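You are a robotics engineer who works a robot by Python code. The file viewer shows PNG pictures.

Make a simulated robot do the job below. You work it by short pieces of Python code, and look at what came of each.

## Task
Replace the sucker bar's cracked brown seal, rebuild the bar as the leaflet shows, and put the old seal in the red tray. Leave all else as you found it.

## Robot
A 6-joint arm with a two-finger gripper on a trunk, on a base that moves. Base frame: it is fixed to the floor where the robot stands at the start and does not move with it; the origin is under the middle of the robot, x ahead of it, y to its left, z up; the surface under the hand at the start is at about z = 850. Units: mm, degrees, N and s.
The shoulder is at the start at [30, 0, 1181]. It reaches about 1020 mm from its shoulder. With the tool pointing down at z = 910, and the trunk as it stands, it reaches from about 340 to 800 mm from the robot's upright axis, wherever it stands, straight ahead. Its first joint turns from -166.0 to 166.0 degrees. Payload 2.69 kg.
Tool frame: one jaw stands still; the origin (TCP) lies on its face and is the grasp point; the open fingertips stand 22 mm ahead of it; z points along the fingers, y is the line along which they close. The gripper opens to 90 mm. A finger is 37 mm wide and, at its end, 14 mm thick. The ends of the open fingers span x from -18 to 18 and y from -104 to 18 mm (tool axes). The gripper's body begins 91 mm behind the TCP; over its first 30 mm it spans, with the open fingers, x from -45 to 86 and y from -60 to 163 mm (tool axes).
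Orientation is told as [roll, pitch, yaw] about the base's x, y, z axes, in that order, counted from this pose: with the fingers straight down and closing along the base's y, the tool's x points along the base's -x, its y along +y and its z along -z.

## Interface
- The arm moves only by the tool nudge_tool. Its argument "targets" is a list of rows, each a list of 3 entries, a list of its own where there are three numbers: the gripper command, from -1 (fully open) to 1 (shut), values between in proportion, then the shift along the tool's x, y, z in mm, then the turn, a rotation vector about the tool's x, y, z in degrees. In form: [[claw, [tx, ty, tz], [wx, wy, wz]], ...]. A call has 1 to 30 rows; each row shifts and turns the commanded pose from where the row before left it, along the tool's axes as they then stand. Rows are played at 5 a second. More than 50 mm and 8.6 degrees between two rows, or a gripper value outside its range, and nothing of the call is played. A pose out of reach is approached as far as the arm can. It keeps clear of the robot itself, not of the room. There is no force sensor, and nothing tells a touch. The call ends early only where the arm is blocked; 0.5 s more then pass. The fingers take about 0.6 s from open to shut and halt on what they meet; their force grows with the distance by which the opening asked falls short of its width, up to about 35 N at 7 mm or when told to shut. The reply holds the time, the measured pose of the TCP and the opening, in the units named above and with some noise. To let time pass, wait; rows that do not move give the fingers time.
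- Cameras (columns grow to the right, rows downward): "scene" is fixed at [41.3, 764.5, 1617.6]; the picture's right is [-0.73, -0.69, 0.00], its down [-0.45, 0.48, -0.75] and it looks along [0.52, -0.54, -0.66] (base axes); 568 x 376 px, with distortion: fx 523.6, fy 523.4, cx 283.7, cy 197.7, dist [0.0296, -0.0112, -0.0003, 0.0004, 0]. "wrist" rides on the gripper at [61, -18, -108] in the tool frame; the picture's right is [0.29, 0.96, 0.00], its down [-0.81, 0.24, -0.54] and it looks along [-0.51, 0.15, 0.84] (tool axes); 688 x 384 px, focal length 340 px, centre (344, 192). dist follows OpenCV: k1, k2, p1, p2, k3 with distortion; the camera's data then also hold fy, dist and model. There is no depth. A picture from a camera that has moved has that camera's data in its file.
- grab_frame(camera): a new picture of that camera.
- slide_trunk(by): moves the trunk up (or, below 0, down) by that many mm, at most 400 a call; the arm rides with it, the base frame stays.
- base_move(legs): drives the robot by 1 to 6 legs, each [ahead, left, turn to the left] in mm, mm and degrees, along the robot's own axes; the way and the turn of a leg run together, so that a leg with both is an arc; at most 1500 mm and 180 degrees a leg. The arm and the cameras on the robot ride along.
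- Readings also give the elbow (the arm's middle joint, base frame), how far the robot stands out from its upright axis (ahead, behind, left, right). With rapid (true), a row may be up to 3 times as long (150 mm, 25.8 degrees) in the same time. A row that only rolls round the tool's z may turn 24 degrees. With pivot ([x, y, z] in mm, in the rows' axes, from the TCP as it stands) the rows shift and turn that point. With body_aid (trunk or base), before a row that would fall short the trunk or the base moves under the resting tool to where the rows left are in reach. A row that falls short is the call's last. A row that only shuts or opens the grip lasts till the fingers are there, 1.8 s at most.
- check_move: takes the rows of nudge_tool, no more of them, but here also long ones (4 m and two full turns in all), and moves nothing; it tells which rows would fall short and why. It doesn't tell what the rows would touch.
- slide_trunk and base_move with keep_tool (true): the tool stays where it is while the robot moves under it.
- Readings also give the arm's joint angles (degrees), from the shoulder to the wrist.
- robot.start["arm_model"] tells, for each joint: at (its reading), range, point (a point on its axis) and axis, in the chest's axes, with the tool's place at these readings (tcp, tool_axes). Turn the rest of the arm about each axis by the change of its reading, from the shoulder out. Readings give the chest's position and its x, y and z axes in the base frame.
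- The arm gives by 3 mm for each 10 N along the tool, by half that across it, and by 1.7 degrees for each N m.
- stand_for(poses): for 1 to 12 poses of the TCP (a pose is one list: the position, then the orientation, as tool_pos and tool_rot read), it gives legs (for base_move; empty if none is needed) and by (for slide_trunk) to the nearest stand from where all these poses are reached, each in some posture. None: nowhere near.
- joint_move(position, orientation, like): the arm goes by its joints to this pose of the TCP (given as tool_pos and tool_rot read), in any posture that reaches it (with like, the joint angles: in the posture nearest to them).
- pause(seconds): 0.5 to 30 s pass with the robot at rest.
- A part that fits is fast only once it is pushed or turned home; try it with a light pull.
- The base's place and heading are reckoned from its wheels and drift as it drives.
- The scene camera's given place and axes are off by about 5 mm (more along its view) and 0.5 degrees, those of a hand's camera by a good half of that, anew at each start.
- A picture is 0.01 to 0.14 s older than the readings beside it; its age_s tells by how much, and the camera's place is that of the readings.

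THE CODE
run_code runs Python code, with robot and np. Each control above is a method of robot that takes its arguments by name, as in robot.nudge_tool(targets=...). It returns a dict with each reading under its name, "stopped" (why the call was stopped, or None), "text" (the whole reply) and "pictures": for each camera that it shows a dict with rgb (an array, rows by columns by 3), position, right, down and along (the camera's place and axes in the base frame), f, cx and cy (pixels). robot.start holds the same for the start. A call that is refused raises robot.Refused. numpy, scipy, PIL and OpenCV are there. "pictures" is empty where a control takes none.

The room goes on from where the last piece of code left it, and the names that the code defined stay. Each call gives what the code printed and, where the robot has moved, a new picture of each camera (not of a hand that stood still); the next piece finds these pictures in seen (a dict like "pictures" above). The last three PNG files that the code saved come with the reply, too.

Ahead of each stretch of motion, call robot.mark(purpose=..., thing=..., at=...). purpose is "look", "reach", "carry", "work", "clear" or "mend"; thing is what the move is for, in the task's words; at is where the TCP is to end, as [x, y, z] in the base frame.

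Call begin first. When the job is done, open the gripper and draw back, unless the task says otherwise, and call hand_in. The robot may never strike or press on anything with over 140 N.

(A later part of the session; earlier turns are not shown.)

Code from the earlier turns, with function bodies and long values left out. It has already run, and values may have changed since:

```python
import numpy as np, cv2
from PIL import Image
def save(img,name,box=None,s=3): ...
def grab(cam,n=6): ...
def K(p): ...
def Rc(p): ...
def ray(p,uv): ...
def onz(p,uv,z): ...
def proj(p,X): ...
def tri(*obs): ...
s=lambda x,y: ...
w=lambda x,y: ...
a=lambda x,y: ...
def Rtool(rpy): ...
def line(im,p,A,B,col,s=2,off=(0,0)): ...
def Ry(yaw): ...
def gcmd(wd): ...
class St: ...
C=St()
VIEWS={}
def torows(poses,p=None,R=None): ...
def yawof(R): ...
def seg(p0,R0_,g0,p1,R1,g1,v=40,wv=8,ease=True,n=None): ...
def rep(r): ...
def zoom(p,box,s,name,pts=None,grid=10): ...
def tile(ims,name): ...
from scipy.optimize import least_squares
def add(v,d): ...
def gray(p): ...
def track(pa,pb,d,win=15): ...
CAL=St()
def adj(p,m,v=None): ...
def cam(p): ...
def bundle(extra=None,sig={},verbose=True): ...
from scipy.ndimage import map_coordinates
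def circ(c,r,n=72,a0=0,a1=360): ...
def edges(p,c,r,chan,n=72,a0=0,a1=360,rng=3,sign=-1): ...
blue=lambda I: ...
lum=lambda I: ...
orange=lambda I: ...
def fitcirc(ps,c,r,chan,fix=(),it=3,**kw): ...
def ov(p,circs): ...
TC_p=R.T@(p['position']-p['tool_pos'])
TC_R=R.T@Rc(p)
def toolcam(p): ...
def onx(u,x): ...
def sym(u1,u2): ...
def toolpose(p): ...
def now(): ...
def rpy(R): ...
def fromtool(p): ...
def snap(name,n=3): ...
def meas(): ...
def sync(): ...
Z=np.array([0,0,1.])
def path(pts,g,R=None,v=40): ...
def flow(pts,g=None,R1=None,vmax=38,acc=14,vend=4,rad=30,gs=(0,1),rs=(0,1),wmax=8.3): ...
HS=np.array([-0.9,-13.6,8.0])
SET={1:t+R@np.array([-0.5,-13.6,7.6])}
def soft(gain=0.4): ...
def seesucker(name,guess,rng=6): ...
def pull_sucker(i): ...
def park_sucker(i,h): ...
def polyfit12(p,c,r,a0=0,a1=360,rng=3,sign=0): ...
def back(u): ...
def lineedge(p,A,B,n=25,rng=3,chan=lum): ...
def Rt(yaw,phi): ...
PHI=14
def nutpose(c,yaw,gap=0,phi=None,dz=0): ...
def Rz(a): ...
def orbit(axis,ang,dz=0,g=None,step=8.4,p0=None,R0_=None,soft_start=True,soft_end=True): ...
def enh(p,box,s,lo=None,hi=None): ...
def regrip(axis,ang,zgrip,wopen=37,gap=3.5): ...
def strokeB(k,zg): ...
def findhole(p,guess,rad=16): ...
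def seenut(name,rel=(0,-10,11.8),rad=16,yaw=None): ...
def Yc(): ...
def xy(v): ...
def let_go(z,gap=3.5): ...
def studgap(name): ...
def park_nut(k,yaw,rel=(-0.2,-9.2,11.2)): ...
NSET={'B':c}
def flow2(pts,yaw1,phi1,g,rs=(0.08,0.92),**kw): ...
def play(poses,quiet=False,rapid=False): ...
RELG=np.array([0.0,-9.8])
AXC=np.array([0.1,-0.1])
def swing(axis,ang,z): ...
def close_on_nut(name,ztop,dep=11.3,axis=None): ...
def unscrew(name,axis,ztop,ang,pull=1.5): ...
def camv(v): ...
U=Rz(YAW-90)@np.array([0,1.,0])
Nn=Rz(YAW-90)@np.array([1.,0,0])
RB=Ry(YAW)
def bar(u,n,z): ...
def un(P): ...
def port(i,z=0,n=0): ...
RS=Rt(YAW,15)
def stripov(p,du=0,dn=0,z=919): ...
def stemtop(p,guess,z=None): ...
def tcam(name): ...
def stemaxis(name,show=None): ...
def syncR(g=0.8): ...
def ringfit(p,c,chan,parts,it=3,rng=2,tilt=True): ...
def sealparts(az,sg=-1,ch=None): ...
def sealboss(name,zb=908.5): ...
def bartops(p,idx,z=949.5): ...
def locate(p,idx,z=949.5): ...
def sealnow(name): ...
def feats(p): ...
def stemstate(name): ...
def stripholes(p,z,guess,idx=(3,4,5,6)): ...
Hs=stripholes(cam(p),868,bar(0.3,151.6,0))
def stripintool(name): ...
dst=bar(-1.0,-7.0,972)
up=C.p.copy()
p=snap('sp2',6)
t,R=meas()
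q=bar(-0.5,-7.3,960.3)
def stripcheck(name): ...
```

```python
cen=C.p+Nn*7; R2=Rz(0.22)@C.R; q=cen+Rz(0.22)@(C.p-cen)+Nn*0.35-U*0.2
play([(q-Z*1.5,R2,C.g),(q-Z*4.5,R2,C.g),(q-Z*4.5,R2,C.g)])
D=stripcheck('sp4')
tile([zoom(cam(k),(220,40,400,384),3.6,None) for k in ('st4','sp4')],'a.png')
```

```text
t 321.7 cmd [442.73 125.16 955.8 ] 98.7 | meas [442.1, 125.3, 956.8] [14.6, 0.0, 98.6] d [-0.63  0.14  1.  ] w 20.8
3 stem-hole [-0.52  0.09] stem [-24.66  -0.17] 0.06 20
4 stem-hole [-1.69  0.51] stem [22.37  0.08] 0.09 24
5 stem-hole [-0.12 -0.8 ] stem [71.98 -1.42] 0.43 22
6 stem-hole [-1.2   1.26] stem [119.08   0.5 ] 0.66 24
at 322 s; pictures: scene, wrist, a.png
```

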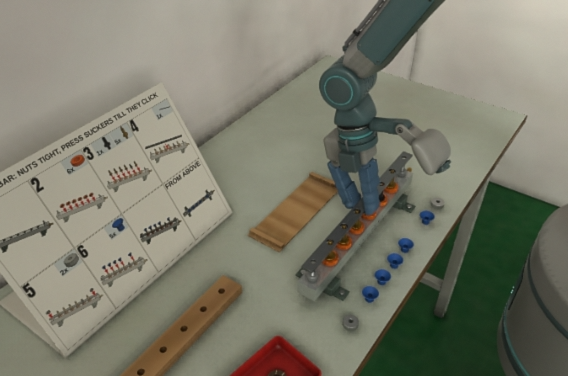

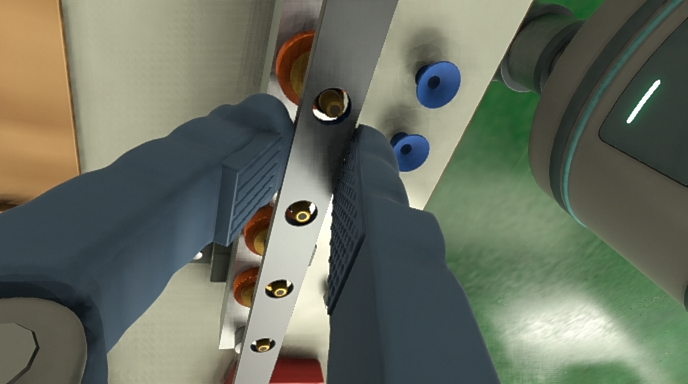

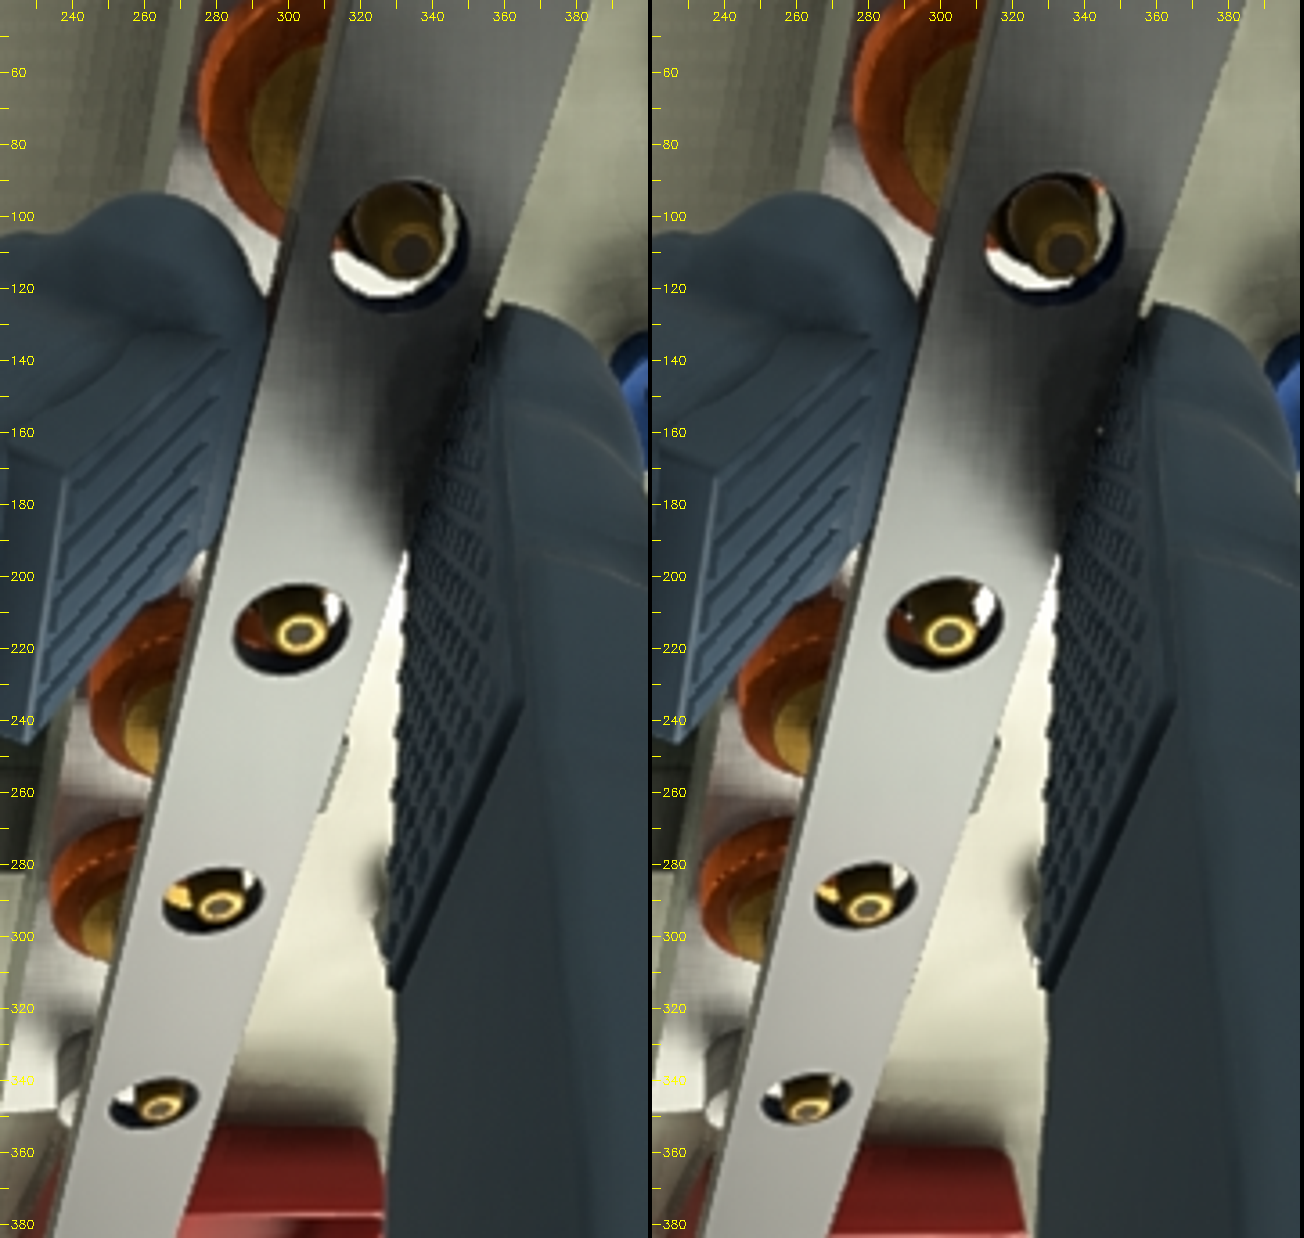

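```python
def levelcam(name,Rn=None):
    Rn=RS if Rn is None else Rn
    q_=dict(VIEWS[name]); q_['position']=Rn@TC_p; q_['right'],q_['down'],q_['along']=(Rn@TC_R).T; return adj(q_,CAL.m)
def stripfit(name,dz0,idx=(3,4,5,6)):
    p=levelcam(name); H=stripintool(name); u0=np.mean(H[:,0]-48*(np.arange(3,7)-3.5)); nl=np.polyfit(H[:,0],H[:,1],1)
    def model(x,i):
        u=u0+48*(i-3.5); return U*(u+x[0])+Nn*(np.polyval(nl,u)+x[1]+x[3]*(u-u0)/175)+Z*(-11.3+x[2])
    x=np.array([0,0,dz0,0.])
    for _ in range(3):
        uv=[]
        for i in idx:
            c=model(x,i); I=cv2.GaussianBlur(lum(p['rgb']).astype(np.float32),(0,0),0.6); best=None
            for du in np.arange(-2.5,2.6,0.2):
                for dn in np.arange(-2,2.1,0.2):
                    cc=c+U*du+Nn*dn; a_=proj(p,np.vstack([circ(cc,2.4,12),circ(cc,1.2,12)])); v=map_coordinates(I,[a_[:,1]-.5,a_[:,0]-.5],order=1)
                    sc=np.mean(np.log(v[:12]+10))-np.mean(np.log(v[12:]+10))
                    if best is None or sc>best[0]: best=(sc,cc)
            uv.append(proj(p,best[1])[0])
        so=least_squares(lambda y:(proj(p,[model(y,i) for i in idx])-np.array(uv)).ravel(),x); x=so.x
        break
    print(name,'stems-holes u,n,z, n at +175:',x,'res',np.abs(so.fun).max(),np.array(uv).round(1).tolist()); return x
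stripfit('st4',0.5); stripfit('st3',20,idx=(3,4,5)); stripfit('sp3',-2); x=stripfit('sp4',1)
```

```text
st4 stems-holes u,n,z, n at +175: [ 1.55 -1.74 -2.21  4.46] res 1.7271438372526404 [[334.6, 112.9], [303.5, 216.3], [276.3, 287.9], [260.6, 344.8]]
st3 stems-holes u,n,z, n at +175: [-0.82 -0.33 20.09 -0.71] res 0.6904187549226606 [[347.5, 134.0], [311.4, 246.9], [285.3, 325.6]]
sp3 stems-holes u,n,z, n at +175: [ 0.96 -0.55 -2.96 -0.04] res 0.8186319142695311 [[331.7, 107.4], [300.3, 210.5], [279.8, 285.9], [263.6, 341.5]]
sp4 stems-holes u,n,z, n at +175: [ 1.56 -0.22  0.77 -0.92] res 1.1731584193959748 [[331.0, 113.3], [302.7, 216.7], [280.3, 292.5], [263.7, 348.9]]
at 322 s; pictures: none, as the robot has not moved
```

```python
rows=[]
for k in ('st4','sp4'):
    rows.append(np.hstack([enh(VIEWS[k],(cx-22,cy-22,cx+22,cy+22),8,10,hi) for cx,cy,hi in [(332,108,120),(301,214,230),(279,290,230),(263,346,230)]]))
Image.fromarray(np.vstack(rows)).save('a.png')
```

```text
at 322 s; pictures: a.png
```

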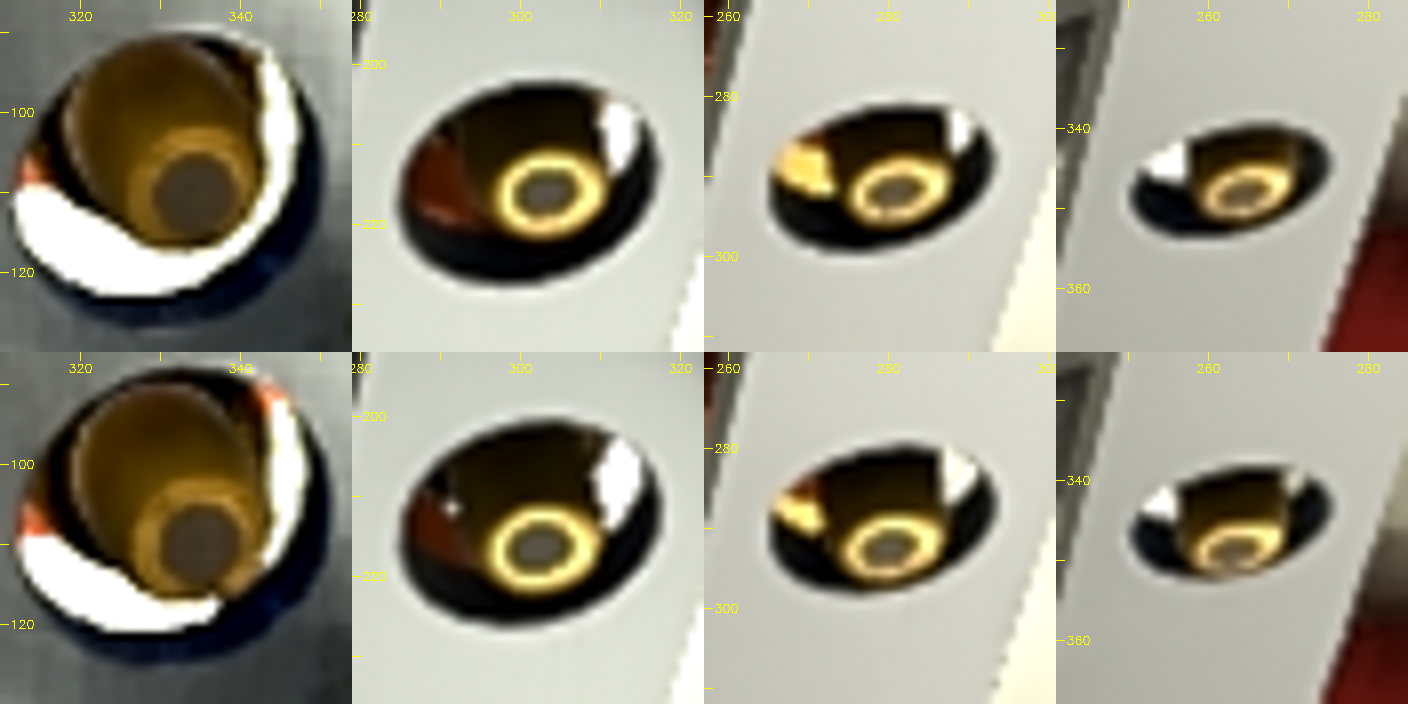

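```python
def stripfit2(name,uv,idx=(3,4,5,6),dz0=0):
    p=levelcam(name); H=stripintool(name); u0=np.mean(H[:,0]-48*(np.arange(3,7)-3.5)); nl=np.polyfit(H[:,0],H[:,1],1)
    def model(x,i):
        u=u0+48*(i-3.5); return U*(u+x[0])+Nn*(np.polyval(nl,u)+x[1]+x[3]*(u-u0)/175)+Z*(-11.3+x[2])
    so=least_squares(lambda y:(proj(p,[model(y,i) for i in idx])-np.array(uv)).ravel(),[0,0,dz0,0.])
    print(name,'stems-holes u,n,z, n at +175:',so.x,'res',np.abs(so.fun).max()); return so.x
stripfit2('st4',[(334.3,110.3),(303.4,216.3),(281.1,292),(264.6,347.9)])
x=stripfit2('sp4',[(334.9,110.1),(302.6,216.6),(280.1,292.6),(263.4,348.6)])
```

```text
st4 stems-holes u,n,z, n at +175: [-0.77 -0.53  1.49 -0.22] res 0.23121307556101556
sp4 stems-holes u,n,z, n at +175: [-0.12 -0.34  2.08  0.54] res 0.22401160006756982
at 322 s; pictures: none, as the robot has not moved
```

```python
cen=C.p+Nn*7; R2=Rz(-0.12)@C.R; q=cen+Rz(-0.12)@(C.p-cen)-Nn*0.3
play([(q-Z*1,R2,C.g),(q-Z*3.5,R2,C.g),(q-Z*6,R2,C.g),(q-Z*8.5,R2,C.g),(q-Z*8.5,R2,C.g)])
p=snap('sp5',6); print(stripintool('sp5'))
tile([zoom(cam(k),(220,40,400,384),3.6,None) for k in ('st3','sp5')],'a.png')
zoom(cam(grab('scene',8)),(290,130,440,310),6,'c.png');
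```

```text
t 322.8 cmd [442.43 125.13 947.3 ] 98.5 | meas [442.6, 124.3, 949.6] [14.8, 0.0, 98.6] d [ 0.17 -0.83  2.3 ] w 20.8
[[-23.45   7.24   0.25  38.  ]
 [ 24.64   7.12   0.1   38.  ]
 [ 72.67   7.06   0.09  39.  ]
 [120.72   7.06   0.08  35.  ]]
at 323 s; pictures: scene, wrist, a.png, c.png
```

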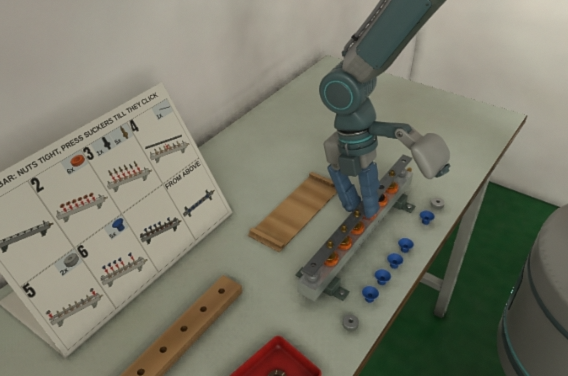

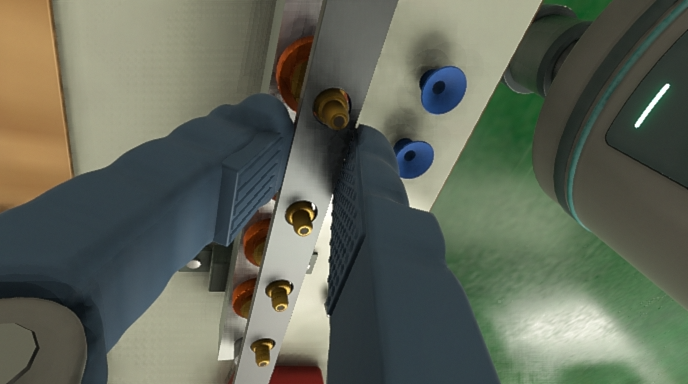

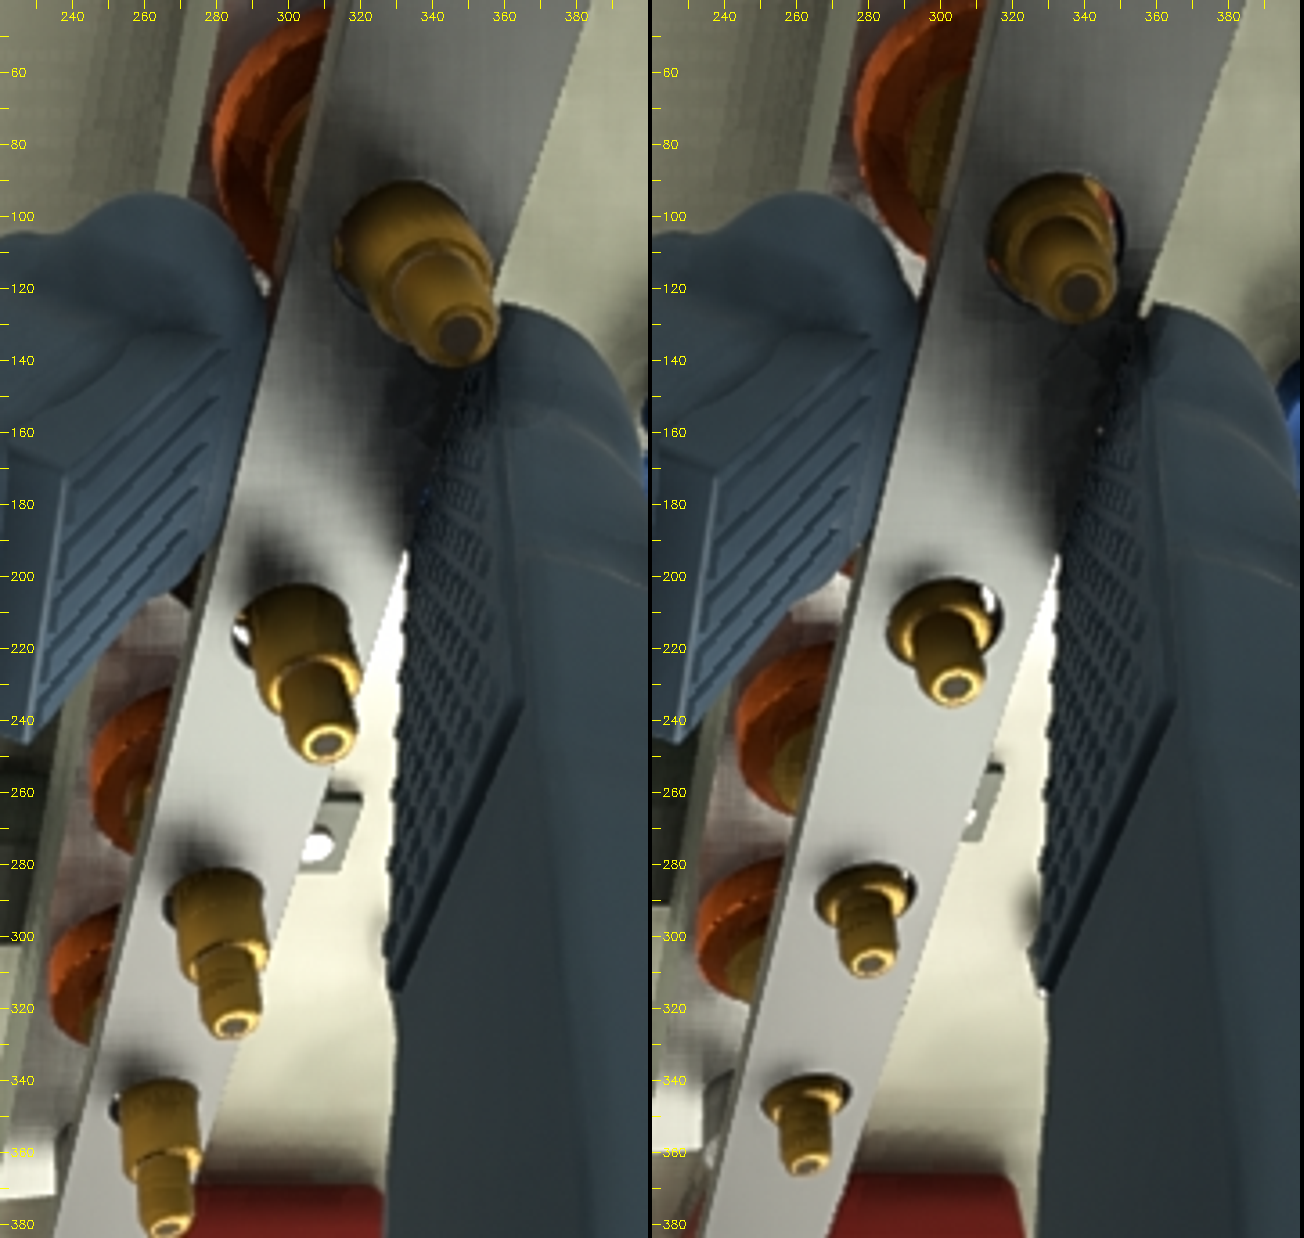

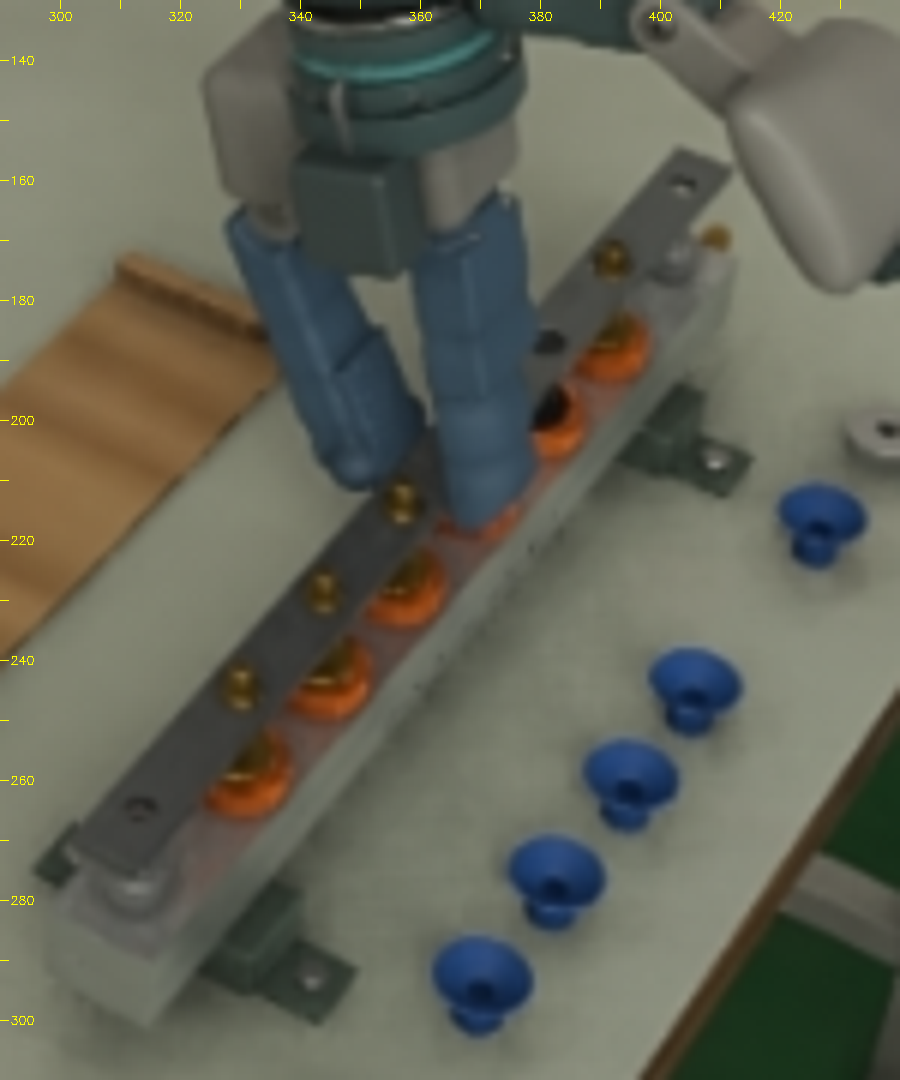

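```python
q=C.p+Nn*0.3; R2=C.R.copy()
play([(q-Z*k_,R2,C.g) for k_ in (2.5,5,7.5,10,10)])
p=snap('sp6',4); H=stripintool('sp6'); print(H)
assert meas()[0][2]-C.p[2]<3.8 and abs(H[3,0]-120.6)<2
q=C.p.copy()
play([(q-Z*k_,R2,C.g) for k_ in (3,6,8.5,10.5,11.5,11.5)])
p=snap('sp7',6); print(stripintool('sp7'))
tile([zoom(cam(k),(220,40,400,384),3.6,None) for k in ('st2','sp7')],'a.png')
zoom(cam(grab('scene',8)),(290,130,440,310),6,'c.png');
```

```text
t 323.9 cmd [442.73 125.17 937.3 ] 98.5 | meas [442.3, 124.8, 940.1] [14.7, 0.1, 98.5] d [-0.43 -0.37  2.8 ] w 20.8
[[-23.54   7.16   0.15  31.  ]
 [ 24.58   7.07   0.07  36.  ]
 [ 72.59   7.03   0.08  29.  ]
 [120.58   7.04   0.1   34.  ]]
t 325.2 cmd [442.73 125.17 925.8 ] 98.5 | meas [442.0, 125.1, 930.2] [14.8, 0.0, 98.6] d [-0.73 -0.07  4.4 ] w 20.8
[[-23.55   7.17   0.1   33.  ]
 [ 24.57   7.05   0.04  29.  ]
 [ 72.65   6.99   0.1   35.  ]
 [120.72   7.04   0.11  35.  ]]
at 325 s; pictures: scene, wrist, a.png, c.png
```

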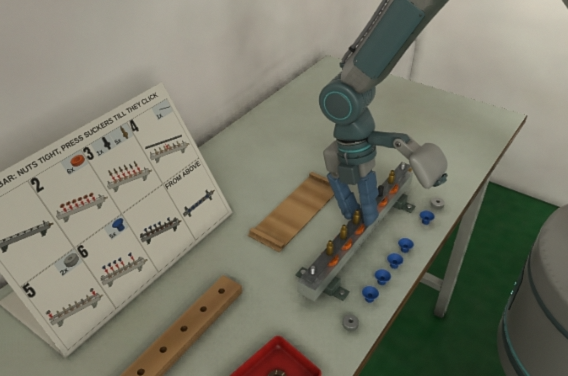

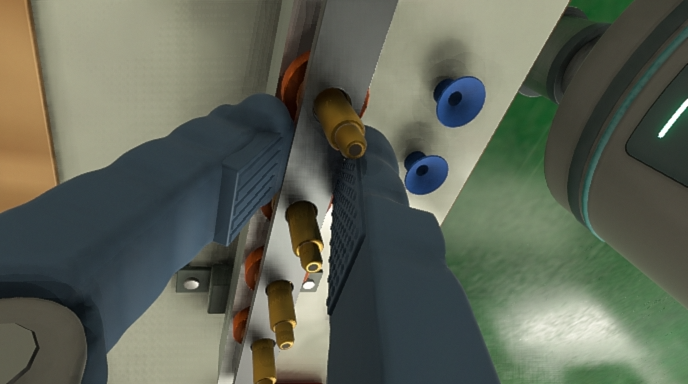

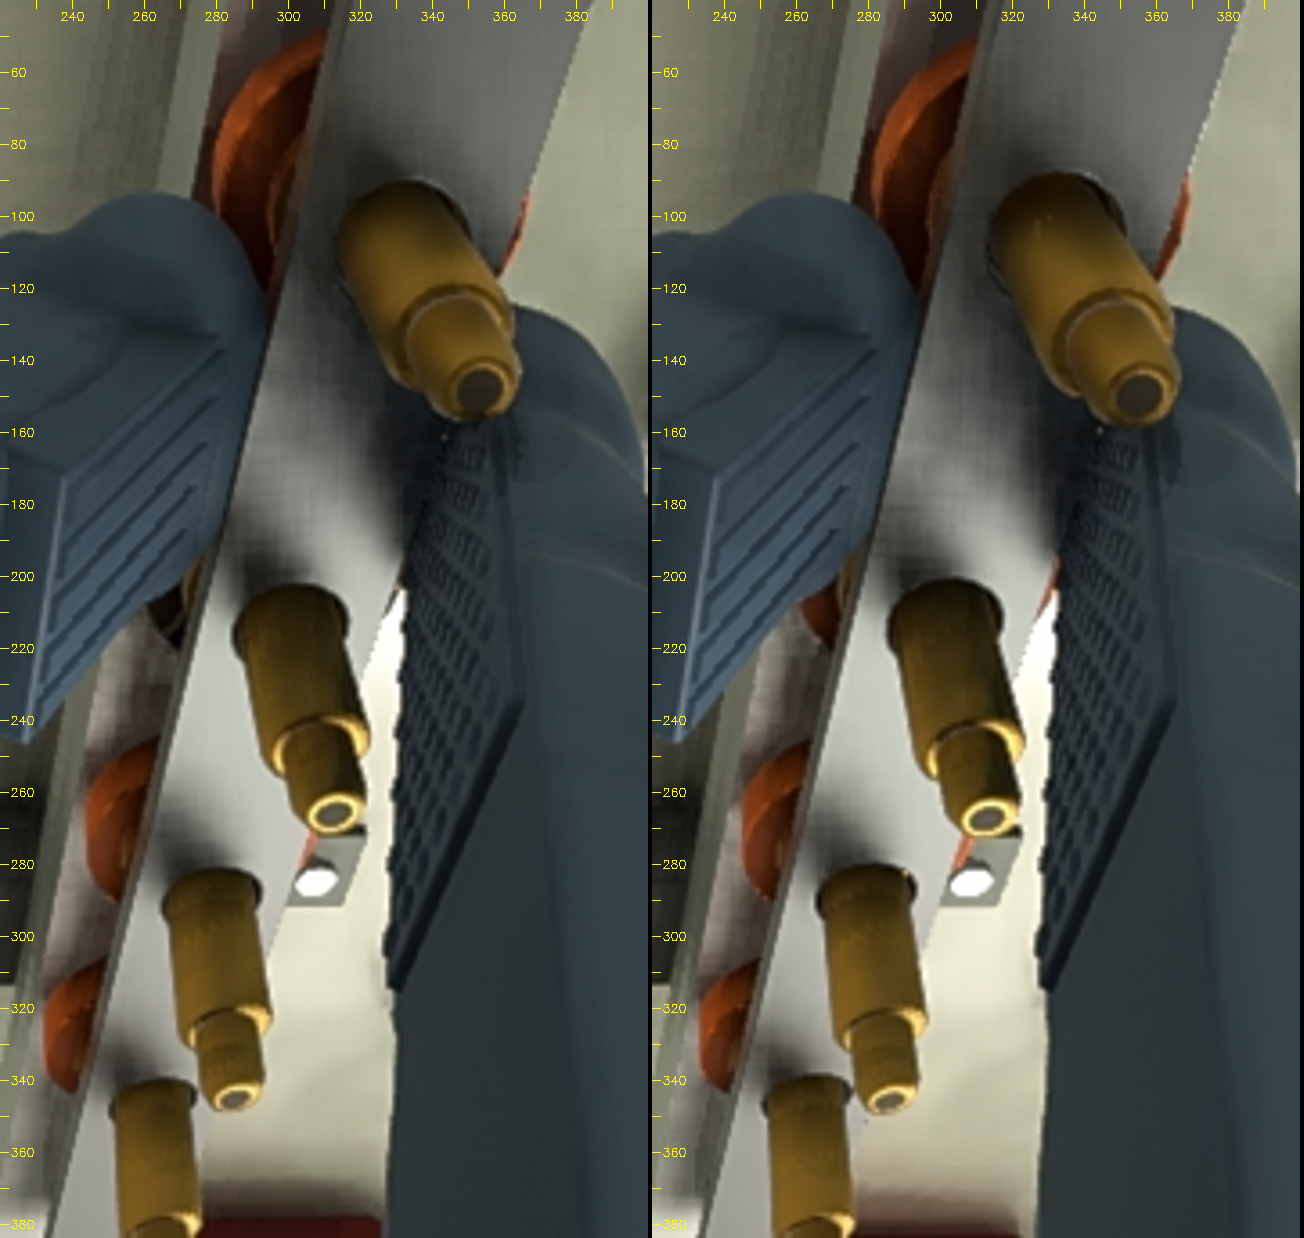

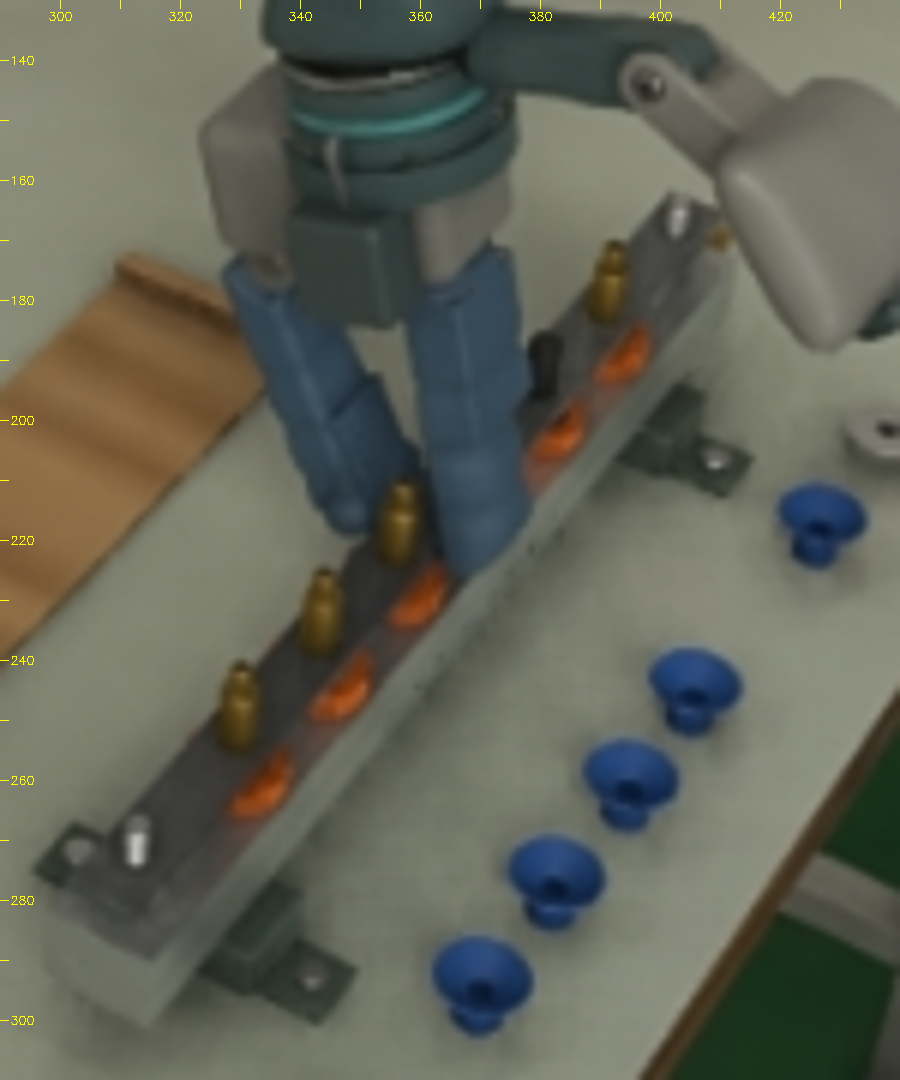

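```python
print(AXC,RELG,PHI,NSET,SET,HS)
p=snap('cur',5); s=grab('scene',5)
zoom(p,(0,0,688,384),1.6,'a.png',grid=0); zoom(s,(0,0,568,376),2,'b.png',grid=0)
```

```text
[ 0.1 -0.1] [ 0.  -9.8] 14 {'B': array([335.01, 301.36, 866.  ]), 'A': array([389.15, -64.5 , 866.3 ])} {1: array([379.41,  -7.09, 869.47]), 3: array([366.35,  89.54, 869.9 ]), 4: array([357.83, 136.18, 869.02]), 5: array([352.15, 184.78, 869.1 ]), 6: array([345.77, 232.12, 868.44])} [ -0.9 -13.6   8. ]
at 325 s; pictures: a.png, b.png
```

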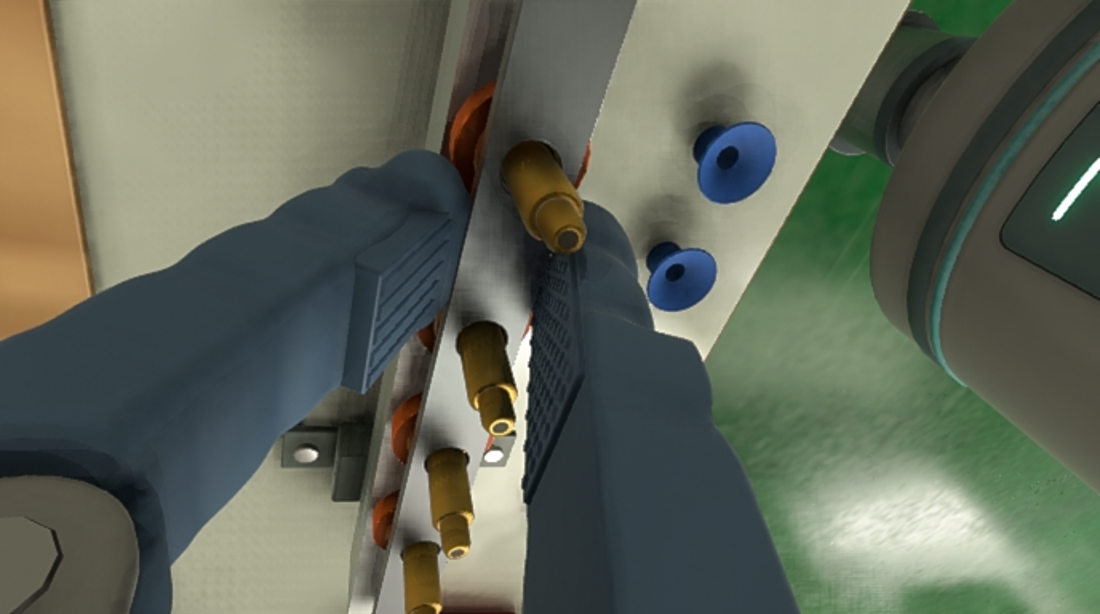

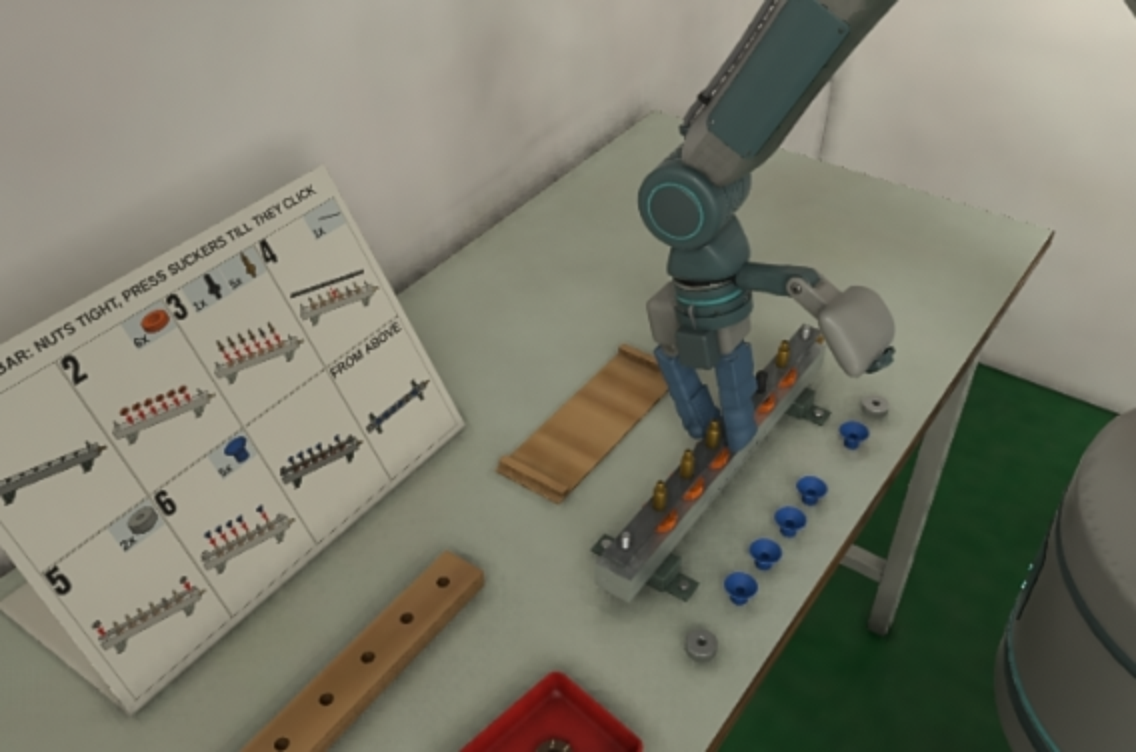

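```python
np.set_printoptions(precision=2,suppress=True,linewidth=160)
for k in ['nb0','nb1','nb2','nb3','nb12a','nb12b','nb13','nb14a','nb14b','nBp','nBr','na0','na1','na1b','na2a','na2b','na5a','na5b','na6a','na6b','nAr']:
    p=VIEWS[k]; c=p.get('cmd')
    print(k,p['tool_pos'],p['tool_rot'],p['w'],'cmd',None if c is None else (c[0],rpy(c[1])))
def crop(k,box=(220,70,420,270),s=2.2):
    im=zoom(VIEWS[k],box,s,None,grid=0); cv2.putText(im,k,(5,20),0,0.7,(255,255,0),2); return im
tile([crop(k) for k in ['nb2','nb14b','nBp','nBr']],'a.png')
tile([crop(k) for k in ['na1','na6a','na6b','nAr']],'b.png')
print(C.last['text'])
```

```text
nb0 [414.2 309.4 956.2] [11.5 -0.1 53.4] 36.3 cmd (array([413.18, 307.88, 956.5 ]), array([12. ,  0. , 53.7]))
nb1 [415.7 306.7 944.1] [13.3  0.1 53.5] 35.5 cmd (array([414.93, 306.49, 943.3 ]), array([14. ,  0. , 53.7]))
nb2 [416.1 306.8 944.8] [14.   0.  53.5] 26.8 cmd (array([415.84, 305.7 , 942.5 ]), array([14. ,  0. , 53.7]))
nb3 [432.8 293.4 945.2] [  14.    -0.3 -126.7] 26.7 cmd (array([431.36, 294.3 , 944.  ]), array([  14. ,    0. , -126.3]))
nb12a [415.4 301.9 945.7] [14.   0.2 53.3] 25.1 cmd (array([415.84, 305.7 , 947.9 ]), array([14. ,  0. , 53.7]))
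nb12b [432.1 294.1 948.7] [  14.1    0.7 -126.4] 25.1 cmd (array([431.36, 294.3 , 952.4 ]), array([  14. ,    0. , -126.3]))
nb13 [435.  292.2 947.4] [  14.    -0.1 -126.3] 37.0 cmd (array([434.22, 292.23, 949.5 ]), array([  14. ,    0. , -126.3]))
nb14a [414.6 306.  950. ] [13.8  0.2 53.3] 37.0 cmd (array([413.33, 306.88, 949.94]), array([14. ,  0. , 53.7]))
nb14b [431.9 292.9 954. ] [  14.2   -0.1 -126.5] 24.9 cmd (array([430.81, 294.09, 952.8 ]), array([  14. ,    0. , -126.3]))
nBp [329.  293.3 877.1] [ 13.9   0.6 143.7] 24.9 cmd (array([328.89, 293.56, 871.9 ]), array([ 14. ,   0. , 143.7]))
nBr [327.8 291.7 877.8] [ 13.9   0.2 143.5] 35.8 cmd (array([327.11, 291.14, 877.6 ]), array([ 14. ,   0. , 143.7]))
na0 [484.2 -54.6 958.6] [  14.2    0.1 -126.7] 36.9 cmd (array([485.7 , -53.84, 955.3 ]), array([  14. ,   -0. , -126.3]))
na1 [483.6 -54.7 944.3] [  14.     0.2 -126.6] 35.7 cmd (array([485.69, -54.26, 944.15]), array([  14. ,   -0. , -126.3]))
na1b [469.2 -55.8 945.1] [ 13.7   0.3 143.5] 26.4 cmd (array([470.3 , -53.66, 944.3 ]), array([ 14. ,   0. , 143.7]))
na2a [482.4 -54.6 944.5] [  13.8   -0.4 -125.9] 37.1 cmd (array([486.58, -53.96, 944.71]), array([  14. ,   -0. , -126.3]))
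na2b [467.5 -55.1 945.5] [ 14.1  -0.1 143.7] 26.8 cmd (array([472.55, -54.15, 945.39]), array([ 14. ,   0. , 143.7]))
na5a [487.  -53.9 950.7] [  14.3    0.1 -126.7] 37.0 cmd (array([486.12, -55.08, 949.78]), array([  14. ,   -0. , -126.3]))
na5b [469.5 -54.7 948.5] [ 13.9   0.2 143.4] 25.0 cmd (array([469.32, -55.24, 948.59]), array([ 14. ,   0. , 143.7]))
na6a [484.3 -55.1 950.8] [  14.1    0.2 -126.5] 37.0 cmd (array([486.  , -55.33, 950.27]), array([  14. ,   -0. , -126.3]))
na6b [469.8 -54.8 951.9] [ 13.8   0.3 143.6] 24.6 cmd (array([469.55, -55.65, 953.18]), array([ 14. ,   0. , 143.7]))
nAr [378.3 -70.3 878.2] [ 13.8   0.1 113.4] 35.9 cmd (array([377.69, -70.9 , 877.5 ]), array([ 14. ,   0. , 113.7]))
time_s: 325.2
tool_pos: [442.0, 125.1, 930.2]
tool_rot: [14.8, 0.0, 98.6]
gripper_width: 20.8
joint angles: [-15.8, 38.0, 0.0, 114.6, 2.8, 41.9, -85.1]
elbow: [301.4, 75.9, 1477.3]
joints allow a turn about the tool's z of: [250.0, -80.0]
trunk travel left (down, up): [-250.0, 290.0]
robot x, y, heading: [4.2, 1.8, -0.1]
stands out: [560.0, 270.0, 270.0, 270.0]
chest position: [2.9, -0.1, 1180.5]
chest axes: [[1.0, 0.0, -0.0028], [0.0, 1.0, -0.0007], [0.0028, 0.0007, 1.0]]
at 325 s; pictures: a.png, b.png
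```

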